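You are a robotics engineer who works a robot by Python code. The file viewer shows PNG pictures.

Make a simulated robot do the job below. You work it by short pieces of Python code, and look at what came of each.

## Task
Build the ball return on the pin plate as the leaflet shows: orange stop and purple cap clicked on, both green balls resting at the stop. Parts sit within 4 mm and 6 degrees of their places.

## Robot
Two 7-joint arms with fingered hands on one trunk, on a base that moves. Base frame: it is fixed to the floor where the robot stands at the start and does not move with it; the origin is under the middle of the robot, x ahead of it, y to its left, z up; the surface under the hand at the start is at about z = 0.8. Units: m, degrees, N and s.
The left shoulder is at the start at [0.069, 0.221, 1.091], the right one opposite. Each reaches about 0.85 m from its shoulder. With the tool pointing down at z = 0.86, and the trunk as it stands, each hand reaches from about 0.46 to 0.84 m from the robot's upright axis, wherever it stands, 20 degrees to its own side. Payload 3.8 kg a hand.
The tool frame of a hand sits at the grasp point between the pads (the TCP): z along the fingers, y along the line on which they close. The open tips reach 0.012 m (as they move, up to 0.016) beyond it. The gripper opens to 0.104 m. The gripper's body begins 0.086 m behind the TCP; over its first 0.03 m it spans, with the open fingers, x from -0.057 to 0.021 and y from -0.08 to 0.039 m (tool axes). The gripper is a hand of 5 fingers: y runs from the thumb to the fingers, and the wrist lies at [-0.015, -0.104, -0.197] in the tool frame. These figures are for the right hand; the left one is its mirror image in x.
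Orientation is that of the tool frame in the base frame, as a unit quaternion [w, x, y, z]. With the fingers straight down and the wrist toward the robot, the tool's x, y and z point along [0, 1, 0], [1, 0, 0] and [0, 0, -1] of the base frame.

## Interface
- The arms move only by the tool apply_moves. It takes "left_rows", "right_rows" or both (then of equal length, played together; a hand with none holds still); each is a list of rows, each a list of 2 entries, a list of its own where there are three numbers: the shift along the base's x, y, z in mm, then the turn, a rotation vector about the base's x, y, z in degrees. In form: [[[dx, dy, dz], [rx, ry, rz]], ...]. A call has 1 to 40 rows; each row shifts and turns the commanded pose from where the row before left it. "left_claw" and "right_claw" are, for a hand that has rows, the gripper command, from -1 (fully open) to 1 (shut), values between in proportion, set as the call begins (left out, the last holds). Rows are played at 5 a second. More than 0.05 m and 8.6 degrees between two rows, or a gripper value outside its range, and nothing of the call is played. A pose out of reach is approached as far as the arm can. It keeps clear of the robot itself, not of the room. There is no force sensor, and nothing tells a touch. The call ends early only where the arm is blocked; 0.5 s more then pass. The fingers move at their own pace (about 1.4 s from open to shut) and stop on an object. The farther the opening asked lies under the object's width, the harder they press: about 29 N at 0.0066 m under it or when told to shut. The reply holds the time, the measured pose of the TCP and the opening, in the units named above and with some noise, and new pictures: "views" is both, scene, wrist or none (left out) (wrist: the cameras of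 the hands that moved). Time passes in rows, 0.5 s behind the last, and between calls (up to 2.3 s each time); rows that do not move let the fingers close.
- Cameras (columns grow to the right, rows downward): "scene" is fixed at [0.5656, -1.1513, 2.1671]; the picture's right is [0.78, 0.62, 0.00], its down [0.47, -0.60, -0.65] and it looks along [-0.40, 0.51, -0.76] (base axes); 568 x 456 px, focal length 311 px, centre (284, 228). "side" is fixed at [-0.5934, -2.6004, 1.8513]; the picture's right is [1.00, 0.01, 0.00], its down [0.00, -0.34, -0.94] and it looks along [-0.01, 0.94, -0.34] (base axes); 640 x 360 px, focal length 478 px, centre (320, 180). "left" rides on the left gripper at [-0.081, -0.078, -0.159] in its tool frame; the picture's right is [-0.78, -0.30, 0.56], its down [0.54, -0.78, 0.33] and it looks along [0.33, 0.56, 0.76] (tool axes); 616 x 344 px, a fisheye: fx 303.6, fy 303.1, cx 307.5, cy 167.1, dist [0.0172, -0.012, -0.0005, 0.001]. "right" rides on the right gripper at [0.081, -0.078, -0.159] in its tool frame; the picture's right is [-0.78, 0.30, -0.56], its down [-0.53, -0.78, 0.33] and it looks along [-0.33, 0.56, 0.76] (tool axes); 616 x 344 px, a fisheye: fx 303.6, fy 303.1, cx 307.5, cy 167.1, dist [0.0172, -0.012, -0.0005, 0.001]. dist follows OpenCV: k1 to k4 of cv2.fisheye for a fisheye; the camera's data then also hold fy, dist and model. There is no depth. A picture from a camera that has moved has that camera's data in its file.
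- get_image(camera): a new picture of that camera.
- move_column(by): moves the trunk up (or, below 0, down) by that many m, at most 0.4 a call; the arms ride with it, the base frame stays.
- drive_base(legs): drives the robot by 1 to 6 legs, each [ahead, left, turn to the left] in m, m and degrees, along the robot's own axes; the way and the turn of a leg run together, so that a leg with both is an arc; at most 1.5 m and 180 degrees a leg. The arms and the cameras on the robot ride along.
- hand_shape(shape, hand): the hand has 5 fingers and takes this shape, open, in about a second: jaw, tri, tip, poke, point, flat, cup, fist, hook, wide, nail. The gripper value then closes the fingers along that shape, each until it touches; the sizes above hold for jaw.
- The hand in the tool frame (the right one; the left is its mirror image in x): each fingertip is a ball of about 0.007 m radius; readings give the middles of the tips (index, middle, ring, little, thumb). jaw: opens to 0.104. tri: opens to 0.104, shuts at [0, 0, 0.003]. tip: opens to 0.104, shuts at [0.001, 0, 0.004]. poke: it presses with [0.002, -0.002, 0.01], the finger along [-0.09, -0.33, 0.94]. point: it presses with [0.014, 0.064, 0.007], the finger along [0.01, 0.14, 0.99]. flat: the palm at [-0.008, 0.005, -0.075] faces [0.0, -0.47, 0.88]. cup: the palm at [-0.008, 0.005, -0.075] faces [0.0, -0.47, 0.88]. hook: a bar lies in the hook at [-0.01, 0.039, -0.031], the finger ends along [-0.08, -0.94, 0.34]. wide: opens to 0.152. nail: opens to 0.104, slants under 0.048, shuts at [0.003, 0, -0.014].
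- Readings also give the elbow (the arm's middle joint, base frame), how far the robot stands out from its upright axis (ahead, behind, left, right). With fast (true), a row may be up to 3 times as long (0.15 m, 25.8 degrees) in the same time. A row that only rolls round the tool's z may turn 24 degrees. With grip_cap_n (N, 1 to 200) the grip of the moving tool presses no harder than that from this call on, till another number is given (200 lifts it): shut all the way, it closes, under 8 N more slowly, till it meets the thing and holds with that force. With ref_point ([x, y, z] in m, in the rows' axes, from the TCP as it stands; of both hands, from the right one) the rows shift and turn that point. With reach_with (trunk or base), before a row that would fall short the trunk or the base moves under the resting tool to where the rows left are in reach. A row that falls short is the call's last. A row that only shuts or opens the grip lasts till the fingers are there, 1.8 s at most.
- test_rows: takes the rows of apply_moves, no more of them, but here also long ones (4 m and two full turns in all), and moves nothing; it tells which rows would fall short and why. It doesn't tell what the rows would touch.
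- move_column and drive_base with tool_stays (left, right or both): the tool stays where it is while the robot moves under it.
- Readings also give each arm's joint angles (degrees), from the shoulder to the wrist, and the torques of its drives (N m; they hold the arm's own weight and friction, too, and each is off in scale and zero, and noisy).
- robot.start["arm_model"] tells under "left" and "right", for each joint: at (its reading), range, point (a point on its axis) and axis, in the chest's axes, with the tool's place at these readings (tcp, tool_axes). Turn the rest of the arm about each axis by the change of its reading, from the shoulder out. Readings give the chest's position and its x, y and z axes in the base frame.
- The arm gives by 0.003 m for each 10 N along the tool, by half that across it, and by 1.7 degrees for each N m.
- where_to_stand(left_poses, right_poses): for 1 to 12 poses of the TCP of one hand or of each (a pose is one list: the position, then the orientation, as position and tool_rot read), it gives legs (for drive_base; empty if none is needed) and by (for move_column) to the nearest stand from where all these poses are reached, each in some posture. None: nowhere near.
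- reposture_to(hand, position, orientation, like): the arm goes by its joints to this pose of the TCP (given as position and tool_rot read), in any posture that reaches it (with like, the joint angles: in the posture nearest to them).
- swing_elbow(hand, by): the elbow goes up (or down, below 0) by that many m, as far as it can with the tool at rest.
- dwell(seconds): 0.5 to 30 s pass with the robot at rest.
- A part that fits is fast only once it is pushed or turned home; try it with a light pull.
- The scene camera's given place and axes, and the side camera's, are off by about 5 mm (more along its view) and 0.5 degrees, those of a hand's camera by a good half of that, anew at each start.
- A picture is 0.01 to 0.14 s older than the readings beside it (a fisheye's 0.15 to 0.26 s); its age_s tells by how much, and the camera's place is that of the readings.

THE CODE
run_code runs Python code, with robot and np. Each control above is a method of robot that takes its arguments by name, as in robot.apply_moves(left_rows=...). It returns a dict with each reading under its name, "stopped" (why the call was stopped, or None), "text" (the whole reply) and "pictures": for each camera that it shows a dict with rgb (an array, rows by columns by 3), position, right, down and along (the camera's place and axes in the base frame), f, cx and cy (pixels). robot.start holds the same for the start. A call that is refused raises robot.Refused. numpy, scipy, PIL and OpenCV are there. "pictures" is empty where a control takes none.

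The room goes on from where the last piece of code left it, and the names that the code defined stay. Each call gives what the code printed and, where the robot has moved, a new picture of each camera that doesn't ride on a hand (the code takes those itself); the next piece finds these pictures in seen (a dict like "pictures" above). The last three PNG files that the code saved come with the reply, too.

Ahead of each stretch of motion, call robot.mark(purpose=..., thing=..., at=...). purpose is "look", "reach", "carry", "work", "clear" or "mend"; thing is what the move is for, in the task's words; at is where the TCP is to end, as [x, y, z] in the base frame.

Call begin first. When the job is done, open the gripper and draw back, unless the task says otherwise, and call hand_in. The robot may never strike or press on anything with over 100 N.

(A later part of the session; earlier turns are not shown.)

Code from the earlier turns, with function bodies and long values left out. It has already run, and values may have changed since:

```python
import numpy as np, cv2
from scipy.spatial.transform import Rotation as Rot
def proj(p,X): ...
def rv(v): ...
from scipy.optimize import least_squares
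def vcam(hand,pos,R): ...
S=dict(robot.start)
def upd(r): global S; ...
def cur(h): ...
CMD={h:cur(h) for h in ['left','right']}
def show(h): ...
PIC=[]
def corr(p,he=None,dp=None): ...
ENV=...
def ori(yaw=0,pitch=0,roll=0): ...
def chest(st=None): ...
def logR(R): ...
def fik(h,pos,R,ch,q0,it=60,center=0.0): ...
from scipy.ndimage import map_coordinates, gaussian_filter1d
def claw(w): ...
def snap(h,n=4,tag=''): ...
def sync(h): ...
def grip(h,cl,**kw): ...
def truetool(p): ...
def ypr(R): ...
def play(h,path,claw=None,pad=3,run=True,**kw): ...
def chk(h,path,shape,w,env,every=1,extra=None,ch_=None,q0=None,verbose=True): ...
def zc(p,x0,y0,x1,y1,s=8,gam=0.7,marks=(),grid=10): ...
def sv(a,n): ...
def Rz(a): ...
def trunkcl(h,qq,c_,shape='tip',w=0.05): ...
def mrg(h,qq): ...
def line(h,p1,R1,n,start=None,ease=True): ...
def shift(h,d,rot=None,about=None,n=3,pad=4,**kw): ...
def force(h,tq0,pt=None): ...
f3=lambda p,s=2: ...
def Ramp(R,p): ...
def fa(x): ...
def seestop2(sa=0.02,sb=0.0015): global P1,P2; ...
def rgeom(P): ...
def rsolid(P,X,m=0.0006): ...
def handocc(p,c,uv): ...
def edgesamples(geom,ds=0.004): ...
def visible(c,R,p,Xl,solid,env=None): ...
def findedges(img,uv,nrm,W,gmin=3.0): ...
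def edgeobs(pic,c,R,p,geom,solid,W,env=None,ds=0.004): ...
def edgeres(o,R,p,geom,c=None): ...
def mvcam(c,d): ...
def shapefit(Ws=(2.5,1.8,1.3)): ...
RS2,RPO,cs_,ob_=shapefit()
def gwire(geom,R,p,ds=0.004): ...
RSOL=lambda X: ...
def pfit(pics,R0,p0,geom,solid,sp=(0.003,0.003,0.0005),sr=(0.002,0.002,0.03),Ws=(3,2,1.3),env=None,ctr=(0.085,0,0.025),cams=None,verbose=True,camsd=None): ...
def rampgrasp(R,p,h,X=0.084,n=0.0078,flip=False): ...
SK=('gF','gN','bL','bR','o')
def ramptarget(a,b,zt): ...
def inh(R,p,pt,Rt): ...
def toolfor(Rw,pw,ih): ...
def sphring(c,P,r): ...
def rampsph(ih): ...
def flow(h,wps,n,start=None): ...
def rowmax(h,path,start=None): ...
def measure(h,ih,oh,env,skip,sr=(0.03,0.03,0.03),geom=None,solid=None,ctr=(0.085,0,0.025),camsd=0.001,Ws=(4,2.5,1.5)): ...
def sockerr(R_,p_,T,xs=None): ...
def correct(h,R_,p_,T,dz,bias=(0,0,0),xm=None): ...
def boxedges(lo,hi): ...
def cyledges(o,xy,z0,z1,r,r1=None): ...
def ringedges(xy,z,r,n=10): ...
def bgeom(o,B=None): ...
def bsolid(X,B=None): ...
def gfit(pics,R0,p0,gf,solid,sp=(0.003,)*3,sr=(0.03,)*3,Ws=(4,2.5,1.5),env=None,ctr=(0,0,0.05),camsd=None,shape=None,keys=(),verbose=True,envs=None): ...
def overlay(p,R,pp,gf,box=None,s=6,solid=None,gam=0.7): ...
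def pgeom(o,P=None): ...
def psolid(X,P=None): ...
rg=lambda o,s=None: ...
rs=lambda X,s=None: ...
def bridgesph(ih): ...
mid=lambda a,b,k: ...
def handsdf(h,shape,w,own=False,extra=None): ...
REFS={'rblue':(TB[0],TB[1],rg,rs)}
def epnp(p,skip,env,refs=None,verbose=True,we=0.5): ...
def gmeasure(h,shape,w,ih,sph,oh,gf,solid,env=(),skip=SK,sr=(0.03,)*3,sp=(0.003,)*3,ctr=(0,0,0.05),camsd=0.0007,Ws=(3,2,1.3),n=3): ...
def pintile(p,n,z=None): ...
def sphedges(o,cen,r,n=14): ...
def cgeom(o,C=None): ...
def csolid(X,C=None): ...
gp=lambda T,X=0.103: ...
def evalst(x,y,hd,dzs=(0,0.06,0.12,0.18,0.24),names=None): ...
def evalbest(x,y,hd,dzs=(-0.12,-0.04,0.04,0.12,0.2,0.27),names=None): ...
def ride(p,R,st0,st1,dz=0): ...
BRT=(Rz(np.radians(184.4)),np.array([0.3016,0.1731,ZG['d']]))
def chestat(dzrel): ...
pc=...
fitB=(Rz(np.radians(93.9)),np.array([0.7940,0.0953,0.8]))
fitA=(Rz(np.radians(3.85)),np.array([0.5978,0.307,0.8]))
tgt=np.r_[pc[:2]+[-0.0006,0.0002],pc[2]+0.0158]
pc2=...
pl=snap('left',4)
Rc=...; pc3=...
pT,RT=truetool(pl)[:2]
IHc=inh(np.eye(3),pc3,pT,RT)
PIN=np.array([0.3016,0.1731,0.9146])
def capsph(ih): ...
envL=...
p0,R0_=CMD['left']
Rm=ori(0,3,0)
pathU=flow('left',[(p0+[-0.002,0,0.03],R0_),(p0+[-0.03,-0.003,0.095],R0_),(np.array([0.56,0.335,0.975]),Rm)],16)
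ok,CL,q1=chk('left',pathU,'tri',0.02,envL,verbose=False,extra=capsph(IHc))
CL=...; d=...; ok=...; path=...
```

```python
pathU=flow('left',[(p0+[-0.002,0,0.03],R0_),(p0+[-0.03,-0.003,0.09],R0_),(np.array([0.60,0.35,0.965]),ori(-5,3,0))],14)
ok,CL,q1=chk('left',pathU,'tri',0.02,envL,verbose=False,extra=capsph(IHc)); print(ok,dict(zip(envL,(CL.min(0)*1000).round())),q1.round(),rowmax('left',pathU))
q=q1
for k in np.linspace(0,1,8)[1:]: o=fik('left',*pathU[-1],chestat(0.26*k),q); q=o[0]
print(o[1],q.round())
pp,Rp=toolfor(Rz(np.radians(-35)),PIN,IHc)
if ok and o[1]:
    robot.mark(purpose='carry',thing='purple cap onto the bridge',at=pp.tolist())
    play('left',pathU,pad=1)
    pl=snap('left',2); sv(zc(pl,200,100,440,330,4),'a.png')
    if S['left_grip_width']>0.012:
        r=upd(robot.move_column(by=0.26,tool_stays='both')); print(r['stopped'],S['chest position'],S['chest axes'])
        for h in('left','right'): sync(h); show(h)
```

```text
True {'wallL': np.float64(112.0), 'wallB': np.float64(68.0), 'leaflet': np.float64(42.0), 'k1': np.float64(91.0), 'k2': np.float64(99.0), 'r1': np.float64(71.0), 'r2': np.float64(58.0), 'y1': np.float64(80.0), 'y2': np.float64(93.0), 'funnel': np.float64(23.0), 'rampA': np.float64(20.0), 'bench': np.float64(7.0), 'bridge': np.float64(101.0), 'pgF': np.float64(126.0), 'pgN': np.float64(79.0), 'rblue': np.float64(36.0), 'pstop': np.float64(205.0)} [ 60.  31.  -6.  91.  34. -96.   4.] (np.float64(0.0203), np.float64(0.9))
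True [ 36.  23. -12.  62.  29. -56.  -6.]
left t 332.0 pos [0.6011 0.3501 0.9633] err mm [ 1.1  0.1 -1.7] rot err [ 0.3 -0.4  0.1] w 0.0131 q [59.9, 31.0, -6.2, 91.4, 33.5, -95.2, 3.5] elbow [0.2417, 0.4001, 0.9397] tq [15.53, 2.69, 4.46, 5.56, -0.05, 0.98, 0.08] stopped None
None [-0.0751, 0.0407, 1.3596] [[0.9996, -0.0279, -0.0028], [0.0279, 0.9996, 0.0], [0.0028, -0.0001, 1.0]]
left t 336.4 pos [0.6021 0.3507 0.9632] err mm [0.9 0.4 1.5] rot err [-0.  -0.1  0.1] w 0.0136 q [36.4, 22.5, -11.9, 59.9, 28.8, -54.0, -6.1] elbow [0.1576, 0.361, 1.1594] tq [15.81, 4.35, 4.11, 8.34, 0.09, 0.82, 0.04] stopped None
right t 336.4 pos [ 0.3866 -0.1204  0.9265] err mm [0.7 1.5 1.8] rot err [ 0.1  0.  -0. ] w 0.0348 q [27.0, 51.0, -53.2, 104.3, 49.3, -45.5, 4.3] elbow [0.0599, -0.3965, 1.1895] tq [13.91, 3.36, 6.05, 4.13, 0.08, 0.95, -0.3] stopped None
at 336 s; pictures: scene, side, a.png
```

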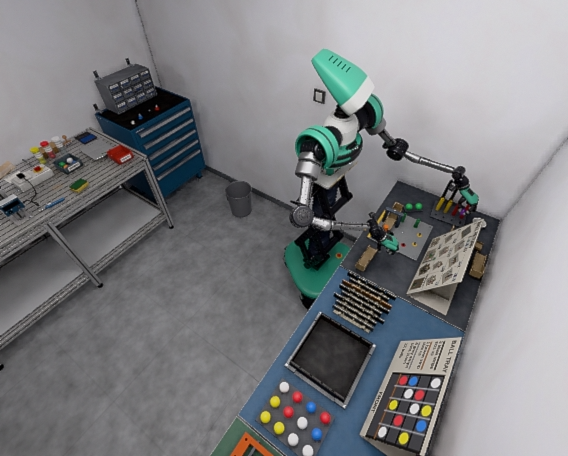

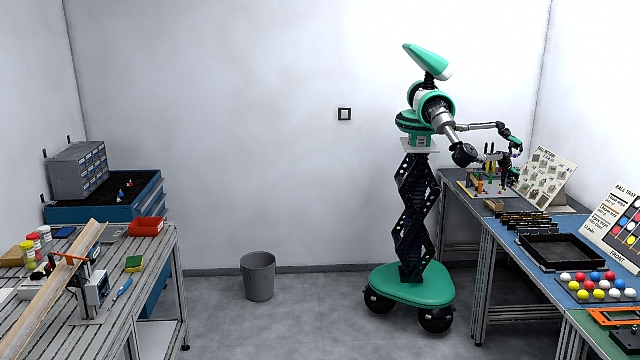

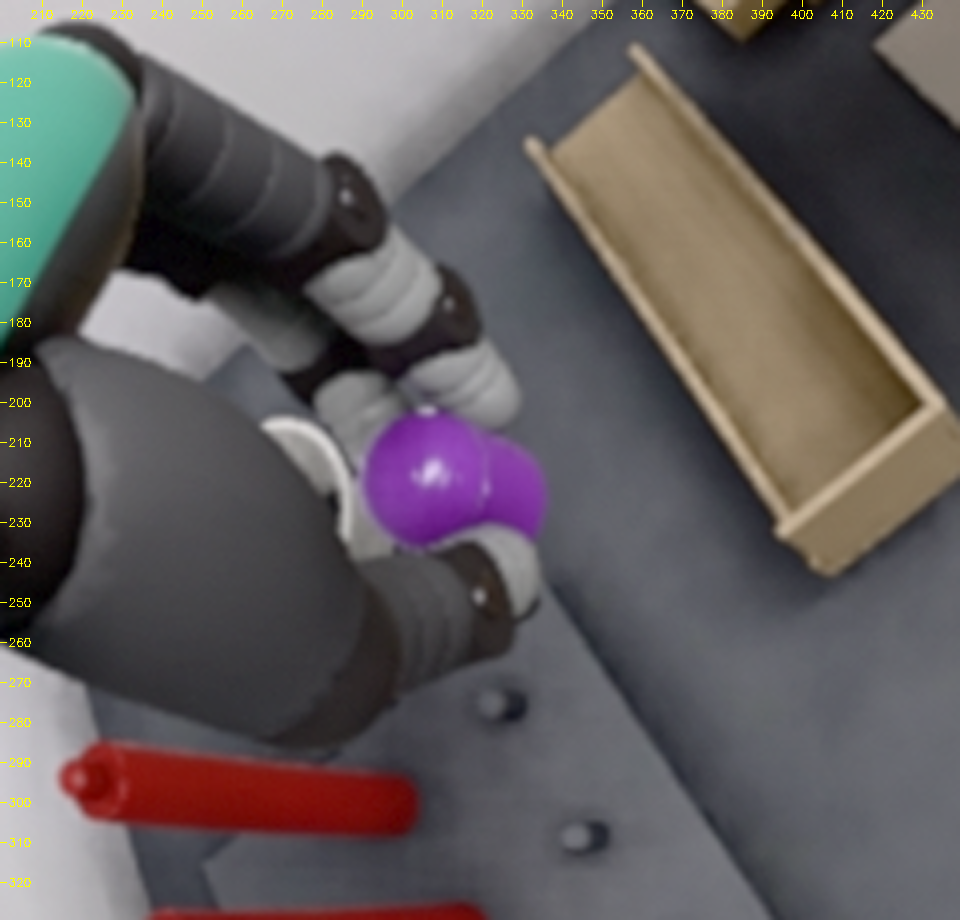

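```python
pr=snap('right',3); print(proj(corr(pr),PIN+[0,0,0.02]),np.linalg.norm(corr(pr)['position']-PIN))
for p_t,y_t in (((0.33,-0.10,0.93),40),((0.33,-0.10,0.95),45),((0.33,-0.08,0.97),50)):
    c=vcam('right',np.array(p_t),ori(y_t,0,0)); print(p_t,y_t,proj(c,PIN+[0,0,0.02]),np.linalg.norm(c['position']-PIN))
hov=pp+[0,0,0.03]
path=flow('left',[(np.array([0.46,0.27,0.985]),ori(-18,3,0)),(hov+[0.02,0.012,0.02],Rp),(hov,Rp)],22)
ok,CL,q=chk('left',path+[(pp,Rp)],'tri',0.02,envL,every=5,extra=capsph(IHc)); print(ok,dict(zip(envL,(CL.min(0)*1000).round())),rowmax('left',path),trunkcl('left',q,chest()))
print(play('left',path+[(pp,Rp)],run=False,pad=0)['text'][:100])
sv(f3(pr,2),'a.png')
```

```text
[ 99.1139 -75.408 ] 0.330112742450984
(0.33, -0.1, 0.93) 40 [161.6305 -63.2303] 0.3253176494778266
(0.33, -0.1, 0.95) 45 [178.5528 -46.3017] 0.34427221919042134
(0.33, -0.08, 0.97) 50 [195.0235 -18.8314] 0.34816539806915686
0 True [ 35.  23. -12.  62.  29. -55.  -6.] [0.5955 0.3472 0.9632] {}
5 True [ 22.  27. -10.  84.  31. -62.  -3.] [0.5348 0.3134 0.977 ] {}
10 True [  7.  30.  -9. 107.  33. -66.  -1.] [0.4458 0.2615 0.985 ] {}
15 True [ -6.  33. -10. 122.  34. -66.  -3.] [0.3606 0.2083 0.9826] {}
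20 True [-15.  33. -13. 129.  30. -63.  -3.] [0.3055 0.1744 0.9657] {'bridge': 24}
22 True [-17.  32. -15. 125.  27. -57.  -5.] [0.3004 0.1714 0.9294] {'bridge': -12, 'rblue': 27}
True {'wallL': np.float64(76.0), 'wallB': np.float64(189.0), 'leaflet': np.float64(86.0), 'k1': np.float64(142.0), 'k2': np.float64(137.0), 'r1': np.float64(113.0), 'r2': np.float64(108.0), 'y1': np.float64(150.0), 'y2': np.float64(133.0), 'funnel': np.float64(150.0), 'rampA': np.float64(84.0), 'bench': np.float64(114.0), 'bridge': np.float64(-12.0), 'pgF': np.float64(95.0), 'pgN': np.float64(79.0), 'rblue': np.float64(27.0), 'pstop': np.float64(77.0)} (np.float64(0.0215), np.float64(2.2)) 0.07931622692620177
every row is in reach
left fingertips at the last pose, as now bent (base frame): [[0.305, 0.158, 0.
at 336 s; pictures: scene, side, a.png
```

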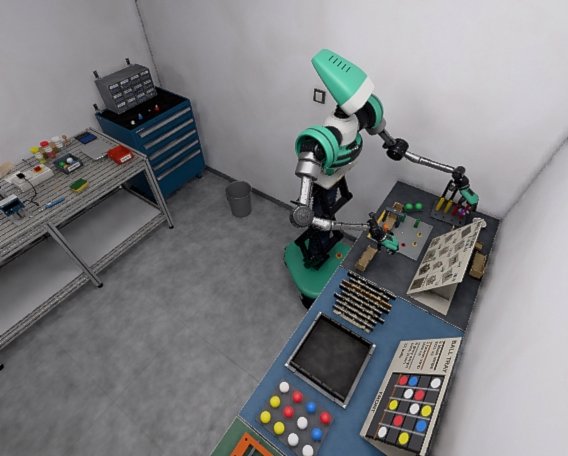

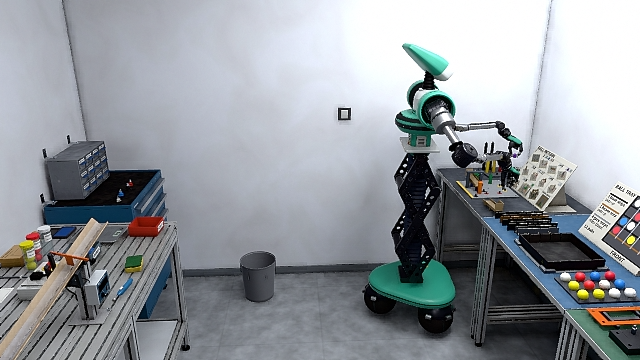

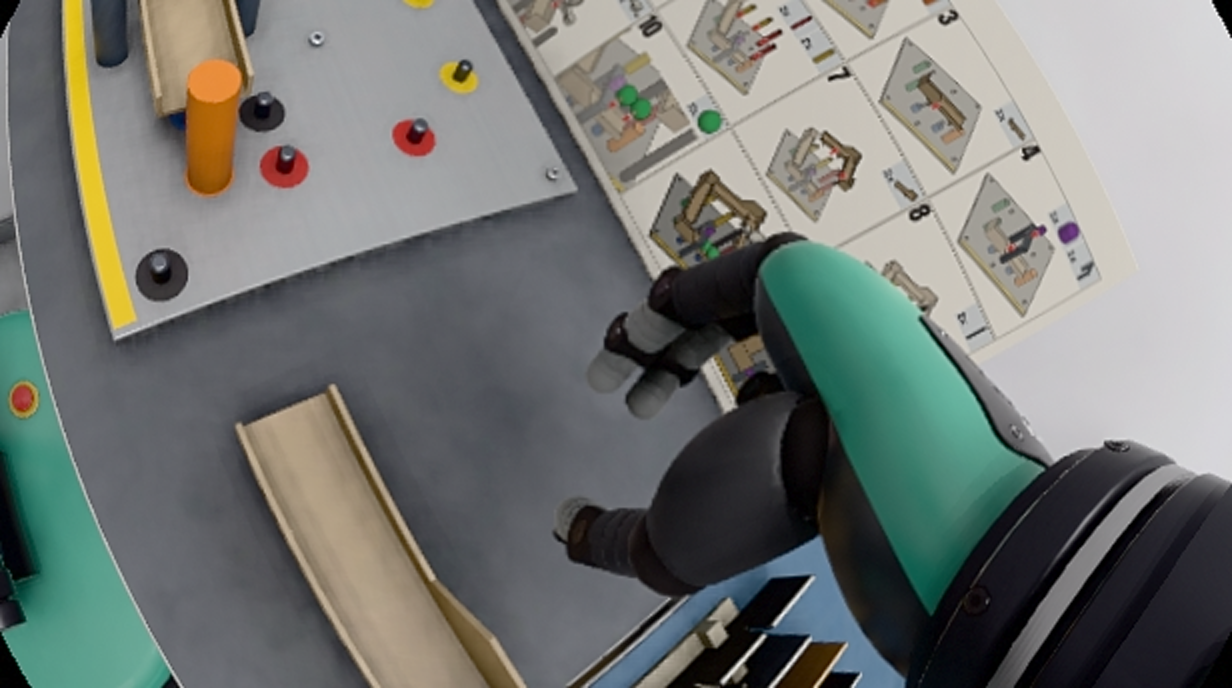

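```python
play('left',path,pad=4)
print(S['left_fingertips'])
def capmeasure(ih):
    a=snap('left',4); epnp(a,SK,[handsdf('left','tri',0.018,True,capsph(ih)),ENV['pstop'],ENV['pgN']])
    pT,RT=truetool(a)[:2]; c=corr(a)
    Rb_,pb_,ob,_=gfit([a],*BRT,bgeom,bsolid,sp=(0.0007,0.0007,0.0003),sr=(0.003,)*3,Ws=(2,1.5,1.2),env=[handsdf('left','tri',0.018,True,capsph(ih)),ENV['rblue']],ctr=(0,0,0.1))
    R_,p_,ob,_=gfit([a],RT@ih[0],pT+RT@ih[1],cgeom,csolid,sp=(0.002,0.002,0.0006),sr=(0.03,0.03,0.001),ctr=(0,0,0.012),Ws=(3,2,1.3),env=[handsdf('left','tri',0.016,True)])
    pin=pb_+Rb_@[0,0,0.1053]
    print('  cap foot - pin foot',((p_-pin)*1000).round(1),'axis',R_[:,2].round(3),'in tool',(RT.T@(p_+R_[:,2]*0.011-pT)*1000).round(1))
    return a,R_,p_,pin,pT,RT,(Rb_,pb_)
a,R_,p_,pin,pT,RT,bb=capmeasure(IHc)
sv(f3(a,2),'a.png'); sv(overlay(a,R_,p_,cgeom,(260,160,390,290),7,csolid),'b.png'); sv(overlay(a,*bb,bgeom,solid=bsolid),'c.png')
```

```text
left t 341.9 pos [0.3001 0.1698 0.9611] err mm [-0.3 -1.6  1.7] rot err [-0.2  0.2  0.1] w 0.0136 q [-15.8, 33.1, -14.5, 129.3, 28.5, -61.8, -2.0] elbow [-0.0664, 0.4175, 1.1149] tq [5.37, 2.33, 4.27, 7.84, 0.13, 0.9, 0.14] stopped None
[[-0.0092, 0.0105, 0.004], [0.0093, 0.0125, 0.0042], [0.0256, -0.0034, -0.0658], [0.0367, -0.0052, -0.0702], [0.0004, -0.0161, 0.0034]]
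   epnp left ['yR', 'rF', 'kO'] [187, 111] [ 0.79 -0.3   0.05  0.12  0.13 -0.03] res 0.33
  fit n [125] rms 0.42 d mm [-0.2 -0.1 -0. ] deg [0.28 0.27 0.09] sd [0.2 0.1 0.3] [0.12 0.16 0.15] []
  fit n [31] rms 0.37 d mm [-0.3  1.3 -0.2] deg [ 1.8  -0.62 -0.  ] sd [0.5 0.1 0.6] [1.   1.44 0.06] []
  cap foot - pin foot [-0.5 -0.2 31.2] axis [-0.007 -0.026  1.   ] in tool [ 3.  -1.2  3.9]
at 342 s; pictures: scene, side, a.png, b.png, c.png
```

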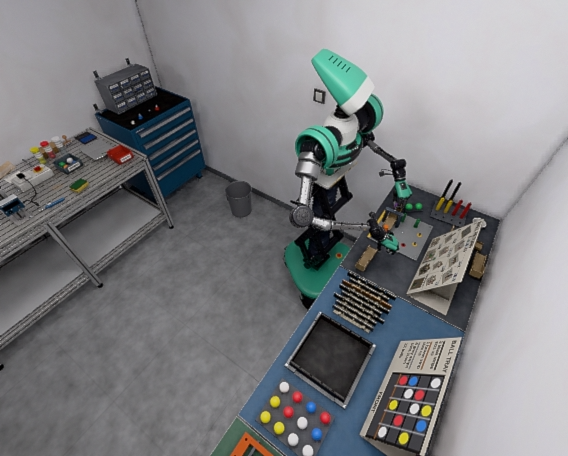

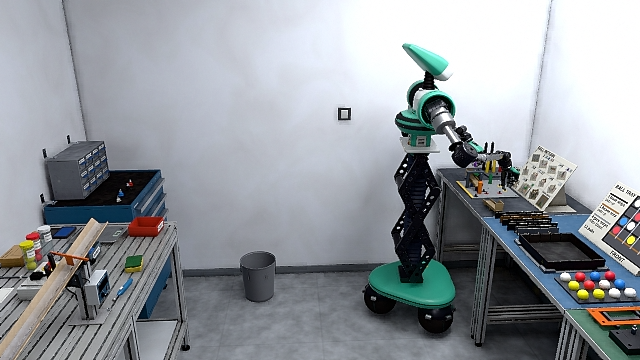

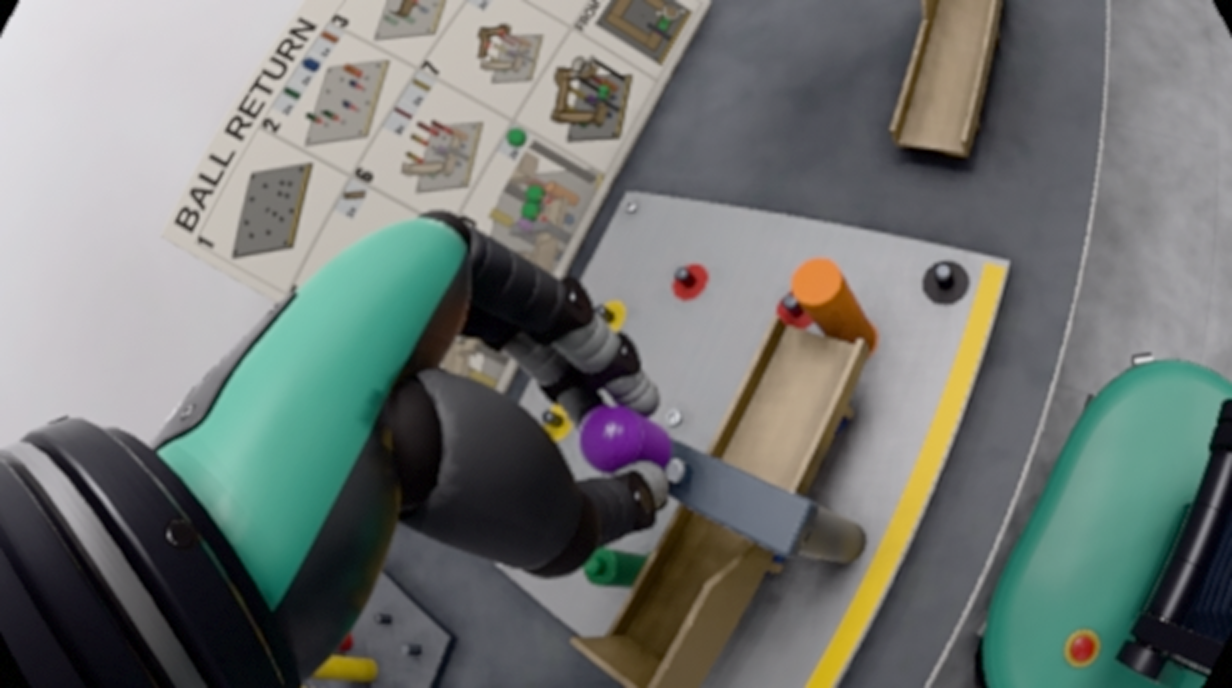

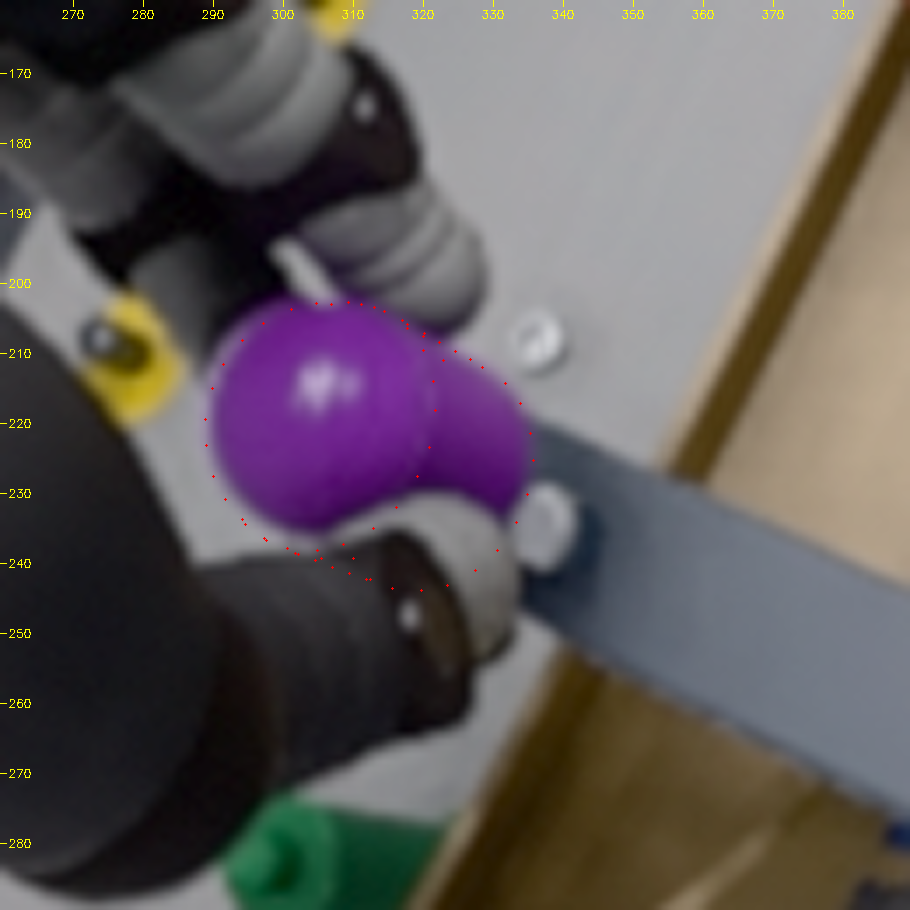

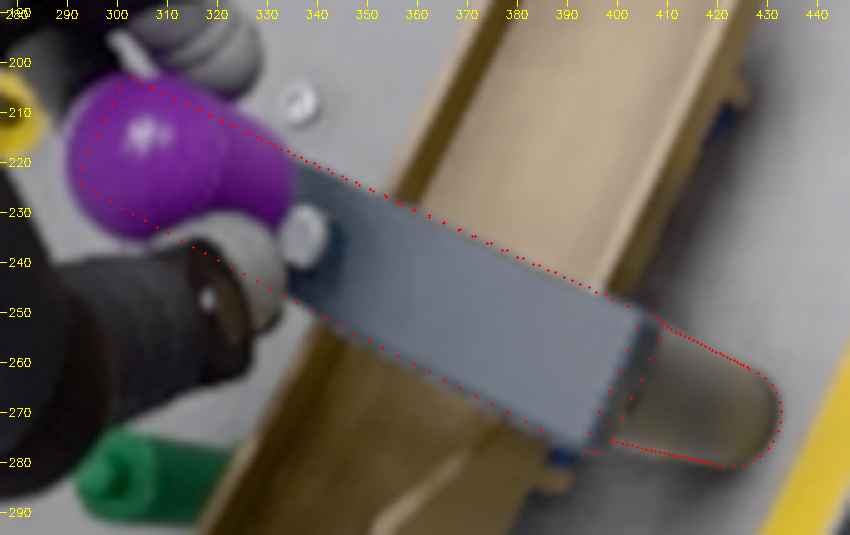

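```python
from scipy.spatial import ConvexHull
def cappts(C):
    t=np.linspace(0,2*np.pi,48,endpoint=False); P=[np.c_[C['r']*np.cos(t),C['r']*np.sin(t),0*t+z] for z in (0.0003,C['h'])]
    for a in np.linspace(0.1,1.5,12): P.append(np.c_[C['rs']*np.cos(a)*np.cos(t),C['rs']*np.cos(a)*np.sin(t),0*t+C['hc']+C['rs']*np.sin(a)])
    return np.vstack(P)
def purple(img):
    img=np.asarray(img,float); return (0.5*(img[...,0]+img[...,2])-img[...,1])
def capobs(p,R,pp_,C,W=4,excl=None):
    c=corr(p); uv=proj(c,cappts(C)@R.T+pp_); cen=uv.mean(0); ch=purple(p['rgb']); O=[]
    H=uv[ConvexHull(uv).vertices]
    for a in np.radians(np.arange(0,360,6)):
        n=np.array([np.cos(a),np.sin(a)]); q=H[np.argmax(H@n)]
        s=np.arange(-W-3,W+3,0.2); pr_=map_coordinates(ch,[q[1]+s*n[1],q[0]+s*n[0]],order=1)
        inn=pr_[:8].mean(); out=np.median(pr_[-8:])
        if inn-out<25: continue
        k=np.where(pr_<(inn+out)/2)[0]
        if not len(k) or k[0]==0: continue
        k=k[0]; t=s[k-1]+0.2*(pr_[k-1]-(inn+out)/2)/(pr_[k-1]-pr_[k]); X=q+t*n
        if abs(t)<=W and not(excl and excl(X)): O.append([*X,*n])
    return c,np.array(O)
def capres(c,O,R,pp_,C):
    uv=proj(c,cappts(C)@R.T+pp_); return (uv@O[:,2:].T).max(0)-(O[:,:2]*O[:,2:]).sum(1)
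bench_pics=[PIC[19],PIC[35],PIC[18]]+[p for p in PIC[-12:] if p['hand']=='left' and 320<p['t']<328]
print([p['t'] for p in bench_pics])
x=np.r_[0.011,0.017,0.0108,0.0165,np.tile([0.7162,0.3765],len(bench_pics))]
for it in range(3):
    C=dict(zip(['r','h','rs','hc'],x[:4])); ob=[capobs(p,np.eye(3),np.r_[x[4+2*i:6+2*i],0.8],C) for i,p in enumerate(bench_pics)]
    def f(x):
        C=dict(zip(['r','h','rs','hc'],x[:4]))
        return np.concatenate([capres(c,O,np.eye(3),np.r_[x[4+2*i:6+2*i],0.8],C) for i,(c,O) in enumerate(ob)]+[(x[:4]-[0.011,0.017,0.0108,0.0165])/0.002])
    r_=least_squares(f,x,x_scale=1e-3,loss='soft_l1',f_scale=0.5); x=r_.x
print((x*1000).round(1),np.sqrt(np.mean(r_.fun**2)))
C2=dict(zip(['r','h','rs','hc'],x[:4]))
```

```text
[45.2, 93.6, 43.7, 320.6, 324.7, 327.0]
[ 10.2  17.   10.5  17.5 715.6 375.2 714.8 376.5 716.9 375.3 717.7 377.3 714.3 375.  714.5 376.3] 0.24040495572496784
at 342 s; pictures: none, as the robot has not moved
```

```python
def capfit(a,ih,sz=0.0006,sa=0.03):
    pT,RT=truetool(a)[:2]; R0=RT@ih[0]; p0=pT+RT@ih[1]; c=corr(a); th=proj(c,pT+RT@(a['tips'][4]+[0,-0.001,0])); th2=proj(c,pT+RT@(a['tips'][4]+[0,-0.009,-0.012]))
    ex=lambda X:np.linalg.norm(X-th)<15.5 or np.linalg.norm(X-th2)<15
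    x=np.zeros(5); ctr=np.array([0,0,0.011])
    def un(x):
        R=rv(np.degrees([x[3],x[4],0]))@R0; return R,p0+R0@ctr+x[:3]-R@ctr
    for it in range(3):
        c,O=capobs(a,*un(x),C2,excl=ex)
        r_=least_squares(lambda x:np.r_[capres(c,O,*un(x),C2)/0.6,x/[0.002,0.002,sz,sa,sa]],x,x_scale=[1e-3]*3+[0.02]*2,loss='soft_l1'); x=r_.x
    R,p=un(x); print('  capfit n',len(O),'rms %.2f'%(0.6*np.sqrt(np.mean(r_.fun**2))),'in tool',(RT.T@(p+R@ctr-pT)*1000).round(1),'axis',R[:,2].round(3))
    uv=proj(c,cappts(C2)@R.T+p); H=uv[ConvexHull(uv).vertices]
    return R,p,zc(a,270,180,360,270,9,marks=[(H,(255,0,0)),(O[:,:2],(0,255,0))])
R_,p_,im=capfit(a,IHc); sv(im,'a.png'); print('cap foot - pin foot',((p_-pin)*1000).round(1))
# pin top check
c=corr(a); 
for hh in (0.008,0.01,0.012): print(hh,proj(c,pin+[0,0,hh]))
for i in (107,109):
    cc=corr(PIC[i]); print([proj(cc,np.r_[0.4909,-0.0745,0.9053+hh]).round(1) for hh in (0,0.008,0.01,0.012)])
```

```text
capfit n 46 rms 0.34 in tool [ 2.1 -0.8  3.7] axis [ 0.053 -0.014  0.998]
cap foot - pin foot [-1.4 -1.3 31.4]
0.008 [336.7801 234.0255]
0.01 [335.4296 233.4754]
0.012 [334.0586 232.9162]
[array([293.5,  98.3]), array([297. ,  94.1]), array([297.9,  93.1]), array([298.8,  92. ])]
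[array([295.5,  40.3]), array([302.1,  32.8]), array([303.8,  30.9]), array([305.5,  28.9])]
at 342 s; pictures: a.png
```

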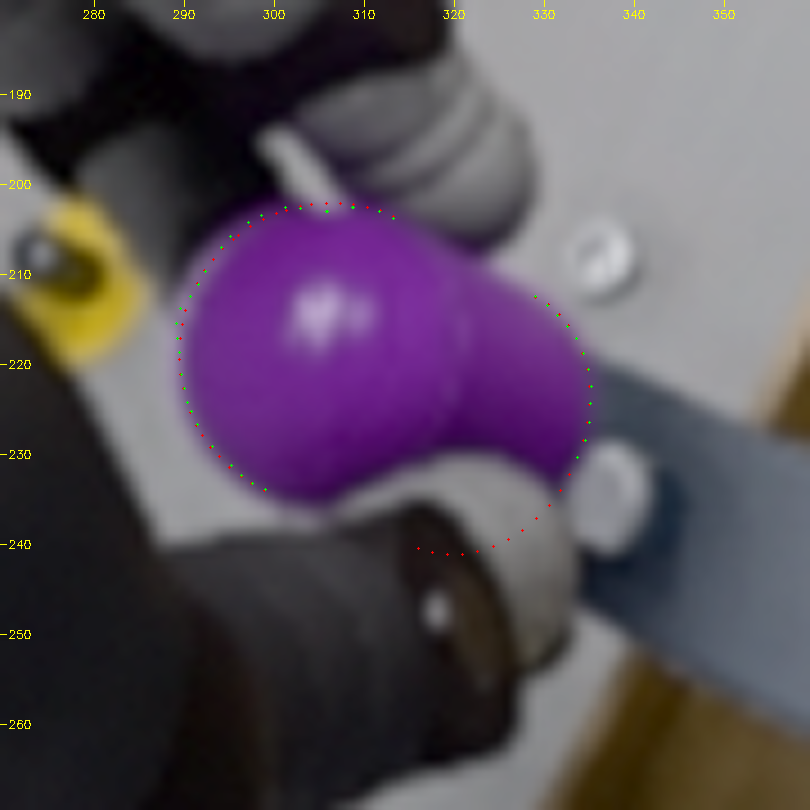

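```python
for p in PIC[-10:]:
    if p['hand']=='left' and 326<p['t']<340:
        print(p['t']); R1_,p1_,im=capfit(p,IHc); pT1,RT1=truetool(p)[:2]; print('    foot in tool',(RT1.T@(p1_-pT1)*1000).round(1),'axis in tool',(RT1.T@R1_[:,2]).round(3))
print('now    foot in tool',(RT.T@(p_-pT)*1000).round(1),'axis in tool',(RT.T@R_[:,2]).round(3))
```

```text
327.0
  capfit n 60 rms 0.19 in tool [0.3 0.2 3.8] axis [0.016 0.015 1.   ]
    foot in tool [ 0.2 -0.5 14.7] axis in tool [ 0.012  0.069 -0.998]
328.6
  capfit n 48 rms 0.17 in tool [ 1.2 -2.7  3.6] axis [0.005 0.013 1.   ]
    foot in tool [ 1.1 -3.4 14.5] axis in tool [ 0.01   0.058 -0.998]
332.0
  capfit n 46 rms 0.16 in tool [ 1.6 -1.3  3.8] axis [0.001 0.004 1.   ]
    foot in tool [ 1.5 -1.9 14.8] axis in tool [ 0.009  0.057 -0.998]
now    foot in tool [ 2.  -2.  14.7] axis in tool [ 0.009  0.104 -0.994]
at 342 s; pictures: none, as the robot has not moved
```

```python
def capmeasure(ih):
    a=snap('left',4); own=handsdf('left','tri',0.018,True,capsph(ih)); epnp(a,SK,[own,ENV['pstop'],ENV['pgN']])
    pT,RT=truetool(a)[:2]
    Rb_,pb_,ob,_=gfit([a],*BRT,bgeom,bsolid,sp=(0.0007,0.0007,0.001),sr=(0.003,)*3,Ws=(2,1.5,1.2),env=[own,ENV['rblue']],ctr=(0,0,0.1))
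    R_,p_,im=capfit(a,ih); pin=pb_+Rb_@[0,0,0.1053]
    print('  cap foot - pin foot',((p_-pin)*1000).round(1),'pin',pin.round(4),'tcp',pT.round(4),a['tips'][[0,1,4]].tolist())
    return a,R_,p_,pin,pT,RT,im
def rotto(a,b):
    v=np.cross(a,b); s=np.linalg.norm(v); return np.eye(3) if s<1e-9 else Rot.from_rotvec(v/s*np.arctan2(s,a@b)).as_matrix()
IHc=inh(R_,p_,pT,RT)
Q=rotto(R_[:,2],np.array([0,0,1.])); Q=Rot.from_rotvec(logR(Q)*0.8).as_matrix(); p0,R0_=CMD['left']
p1=Q@(p0-p_)+pin+[0,0,0.0115]
play('left',line('left',p1,Q@R0_,6),pad=4)
tq0=np.array(S['left_joint torques'])
a,R_,p_,pin,pT,RT,im=capmeasure(IHc); sv(im,'a.png')
```

```text
left t 344.0 pos [0.3007 0.173  0.9416] err mm [-0.6  0.1  2.1] rot err [-0.2  0.1  0.2] w 0.0125 q [-19.1, 32.5, -14.2, 126.7, 27.2, -54.5, -4.7] elbow [-0.0805, 0.4122, 1.1141] tq [4.47, 2.76, 3.61, 8.01, 0.11, 0.86, 0.07] stopped None
   epnp left ['yR', 'rF', 'kO'] [181, 95] [ 1.11  0.51 -0.05  0.02  0.02  0.  ] res 0.34
  fit n [89] rms 0.47 d mm [-1.1  0.2  2.2] deg [0.07 0.18 0.11] sd [0.6 0.1 1.6] [0.1  0.18 0.18] []
  capfit n 47 rms 0.21 in tool [ 1.4 -0.9  3.8] axis [ 0.031 -0.008  0.999]
  cap foot - pin foot [-0.   0.9  8.3] pin [0.3005 0.1733 0.917 ] tcp [0.3004 0.1727 0.9402] [[-0.0092, 0.0105, 0.004], [0.0093, 0.0125, 0.0042], [0.0004, -0.0161, 0.0034]]
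at 344 s; pictures: scene, side, a.png
```

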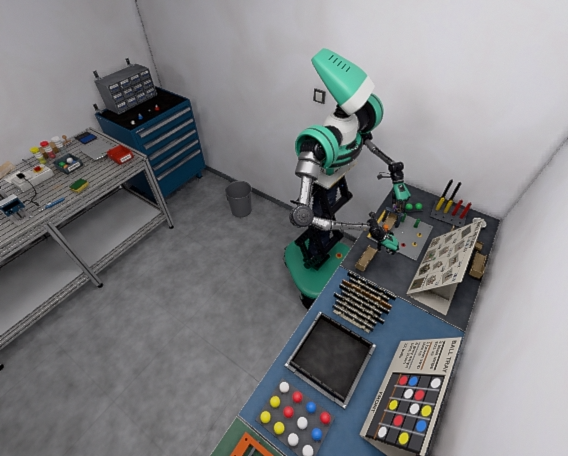

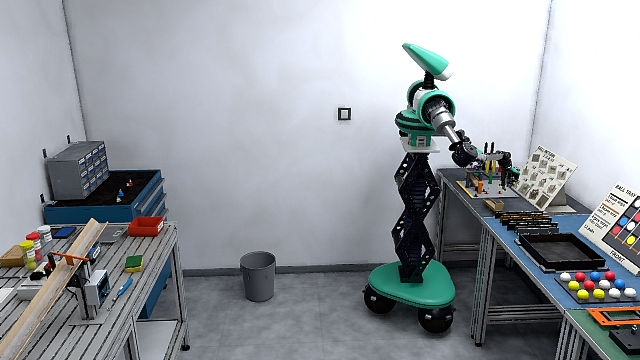

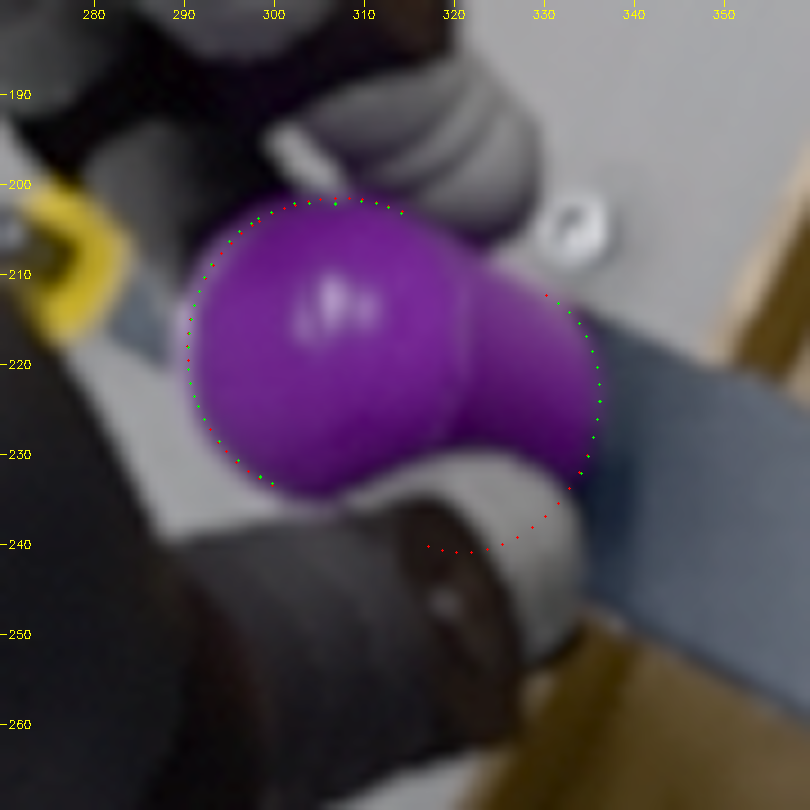

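```python
def capmeasure(ih):
    a=snap('left',4); own=handsdf('left','tri',0.018,True,capsph(ih)); epnp(a,SK,[own,ENV['pstop'],ENV['pgN']])
    pT,RT=truetool(a)[:2]; R_,p_,im=capfit(a,ih); pin=PIN
    print('  cap foot - pin foot',((p_-pin)*1000).round(1),'tcp',pT.round(4),a['tips'][[0,1,4]].tolist())
    return a,R_,p_,pin,pT,RT,im
IHc=inh(R_,p_,pT,RT); p0,R0_=CMD['left']
play('left',[(p0+[0.0006,-0.0008,-0.001],R0_),(p0+[0.0008,-0.001,-0.003],R0_),(p0+[0.0008,-0.001,-0.0052],R0_)],pad=3)
print('F',force('left',tq0))
a,R_,p_,pin,pT,RT,im=capmeasure(IHc); sv(im,'a.png')
```

```text
left t 345.3 pos [0.3026 0.1722 0.9348] err mm [0.5 0.3 0.5] rot err [-0.2  0.1  0.2] w 0.0125 q [-18.9, 32.3, -14.6, 125.6, 27.1, -53.7, -5.0] elbow [-0.079, 0.4147, 1.1148] tq [4.17, 2.0, 4.21, 7.91, 0.04, 0.98, 0.12] stopped None
F [-0.9  0.3  0.6]
   epnp left ['yR', 'rF', 'kO'] [171, 99] [ 0.97  0.22 -0.52 -0.08 -0.14 -0.01] res 0.33
  capfit n 47 rms 0.25 in tool [ 1.4 -0.9  4. ] axis [ 0.041 -0.009  0.999]
  cap foot - pin foot [-0.5  0.5  5. ] tcp [0.3012 0.172  0.9346] [[-0.0092, 0.0105, 0.004], [0.0093, 0.0125, 0.0042], [0.0004, -0.0161, 0.0034]]
at 345 s; pictures: scene, side, a.png
```

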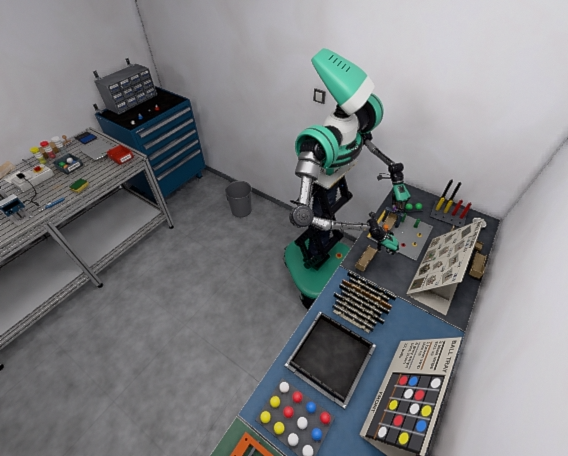

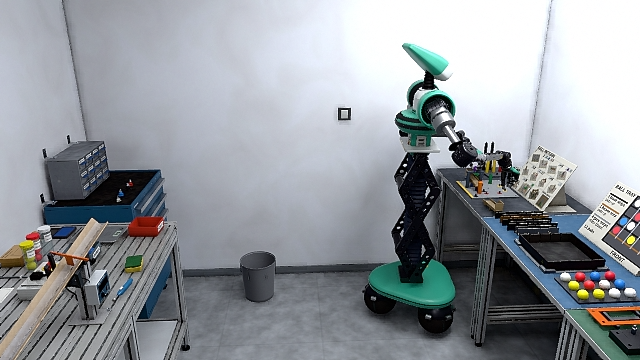

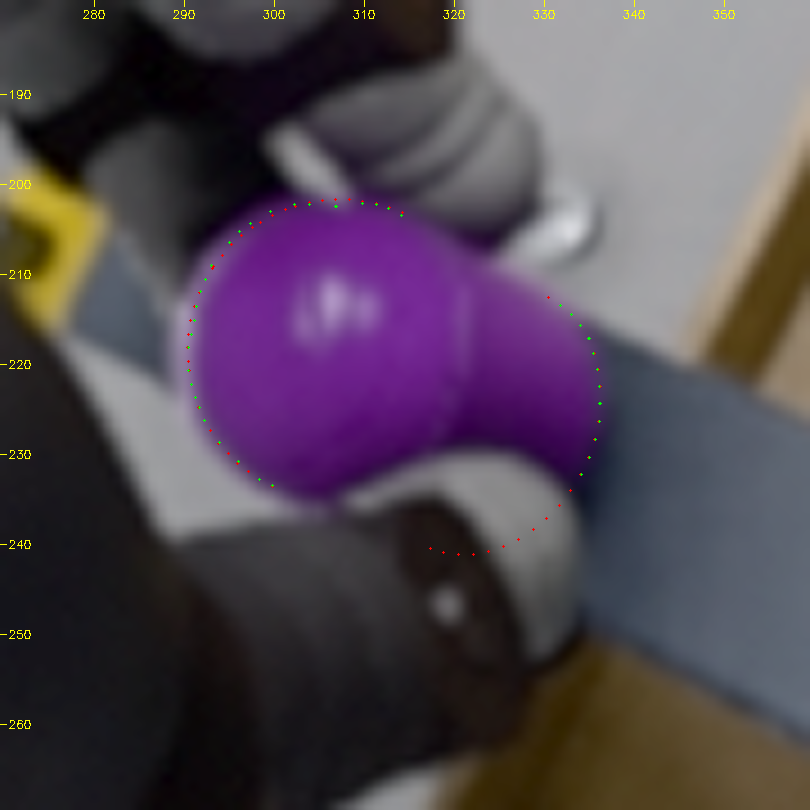

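```python
IHc=inh(R_,p_,pT,RT)
robot.mark(purpose='work',thing='click the purple cap on',at=(CMD['left'][0]-[0,0,0.005]).tolist())
shift('left',[0,0,-0.0065],n=4,pad=3,grip_cap_n=20,claw=claw(0.002))
print('F',force('left',tq0))
a,R_,p_,pin,pT,RT,im=capmeasure(IHc); sv(im,'a.png')
```

```text
left t 346.8 pos [0.3025 0.1712 0.9306] err mm [ 0.4 -0.7  2.8] rot err [-0.2  0.1  0.2] w 0.0107 q [-18.8, 32.0, -15.1, 124.9, 26.7, -53.1, -5.2] elbow [-0.0816, 0.4094, 1.1112] tq [3.92, 2.52, 3.68, 6.38, -0.04, 0.72, 0.06] stopped None
F [-2.1  0.8  4.6]
   epnp left ['yR', 'rF', 'kO'] [166, 84] [ 0.4   1.2   0.94  0.17  0.07 -0.09] res 0.38
  capfit n 45 rms 0.20 in tool [ 2.2 -0.6  4.1] axis [ 0.032 -0.016  0.999]
  cap foot - pin foot [ 0.1 -0.2  0.8] tcp [0.301  0.1708 0.9304] [[-0.0092, 0.0105, 0.004], [0.0099, 0.0119, 0.005], [-0.0014, -0.0162, 0.003]]
at 347 s; pictures: scene, side, a.png
```

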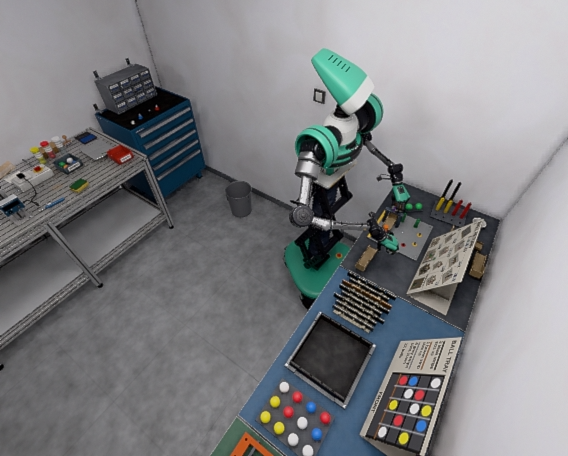

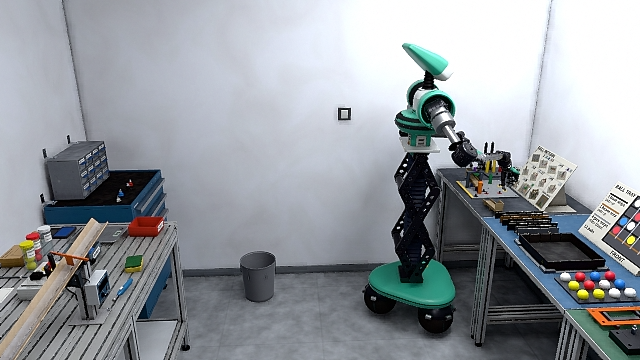

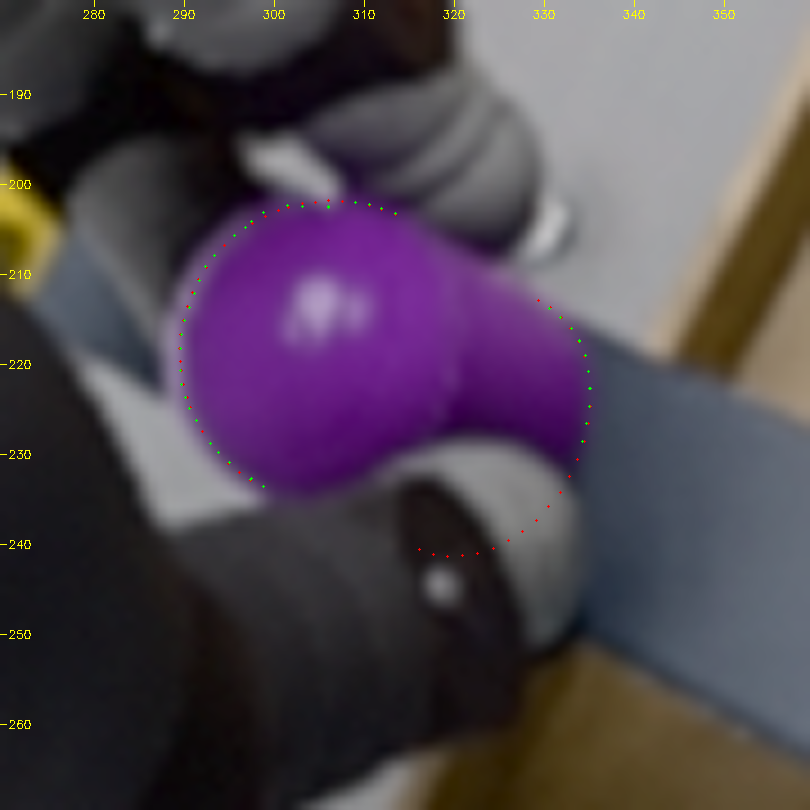

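```python
IHc=inh(R_,p_,pT,RT)
shift('left',[0,0.0003,-0.006],n=3,pad=3)
print('F',force('left',tq0))
a,R_,p_,pin,pT,RT,im=capmeasure(IHc); sv(im,'a.png'); aPress=a
```

```text
left t 348.1 pos [0.3011 0.1709 0.93  ] err mm [-1.  -1.3  8.2] rot err [-0.3 -0.   0.2] w 0.0107 q [-18.8, 31.9, -15.2, 124.6, 26.5, -52.8, -5.2] elbow [-0.0816, 0.4094, 1.1112] tq [1.76, 2.03, 1.85, 3.47, -0.11, -0.01, -0.03] stopped None
F [-3.2  2.4 12.8]
   epnp left ['yR', 'rF', 'kO'] [169, 92] [-0.13  0.75  0.08  0.19  0.04 -0.09] res 0.41
  capfit n 46 rms 0.23 in tool [ 2.1 -0.2  4.1] axis [ 0.029 -0.018  0.999]
  cap foot - pin foot [ 0.5 -0.5 -1.2] tcp [0.301  0.1708 0.9285] [[-0.0092, 0.0105, 0.004], [0.0077, 0.0129, 0.0033], [-0.0003, -0.0157, 0.0022]]
at 348 s; pictures: scene, side, a.png
```

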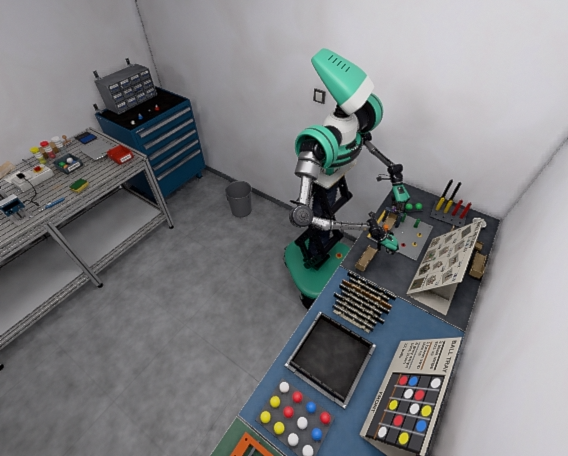

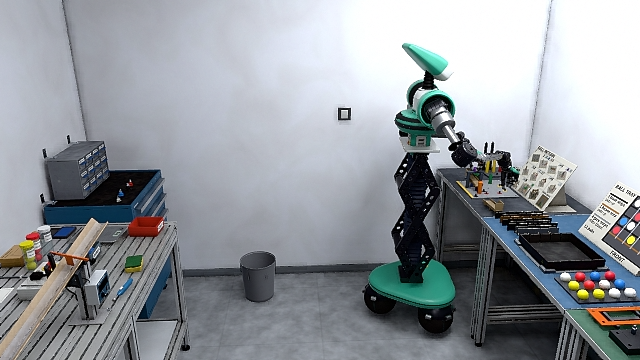

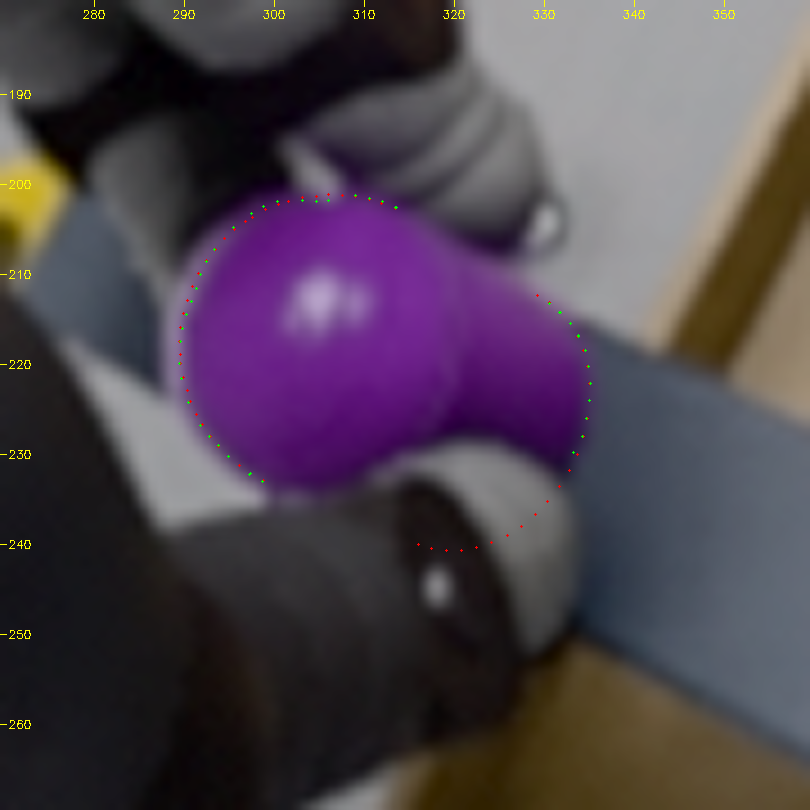

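```python
IHc=inh(R_,p_,pT,RT)
robot.mark(purpose='work',thing='light pull on the purple cap',at=(cur('left')[0]+[0,0,0.004]).tolist())
shift('left',[0,-0.0003,0.0118],n=4,pad=3)
print('F',force('left',tq0))
a=snap('left',4); own=handsdf('left','tri',0.018,True,capsph(IHc)); epnp(a,SK,[own,ENV['pstop'],ENV['pgN'],ENV['bridge']],refs={'rblue':REFS['rblue']})
R_,p_,im=capfit(a,IHc); print('cap foot - pin',((p_-PIN)*1000).round(1))
for p in (aPress,a):
    Rb_,pb_,ob,_=gfit([p],*BRT,bgeom,bsolid,sp=(0.0005,0.0005,0.005),sr=(0.01,)*3,Ws=(4,2.5,1.3),env=[own,ENV['rblue']],ctr=(0,0,0.05)); print('bridge rise',(pb_-BRT[1])*1000)
sv(np.vstack([zc(aPress,270,170,470,300,4),zc(a,270,170,470,300,4)]),'a.png')
```

```text
left t 349.6 pos [0.3019 0.1724 0.9361] err mm [-0.2  0.5  2.5] rot err [-0.3  0.2  0.2] w 0.0102 q [-18.7, 32.3, -14.8, 125.7, 26.9, -54.0, -4.7] elbow [-0.0788, 0.4133, 1.1162] tq [5.4, 1.98, 4.29, 8.18, 0.08, 1.24, 0.13] stopped None
F [-2.1  1.   0.3]
   epnp left ['yR', 'rF', 'kO'] [175] [ 0.81 -0.18  0.98 -0.09 -0.04 -0.02] res 0.27
  capfit n 46 rms 0.26 in tool [ 1.8 -0.5  4.3] axis [ 0.035 -0.017  0.999]
cap foot - pin [ 0.3 -0.2  5.5]
  fit n [108] rms 0.53 d mm [-2.4  0.   6.5] deg [ 0.41 -0.28 -0.01] sd [0.5 0.2 1.5] [0.1  0.21 0.29] []
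bridge rise [-2.1925  0.3792  6.4866]
  fit n [120] rms 0.55 d mm [-1.1 -0.   2.7] deg [ 0.64 -0.88 -0.64] sd [0.5 0.2 1.6] [0.12 0.3  0.24] []
bridge rise [-0.296   0.528   2.6661]
at 350 s; pictures: scene, side, a.png
```

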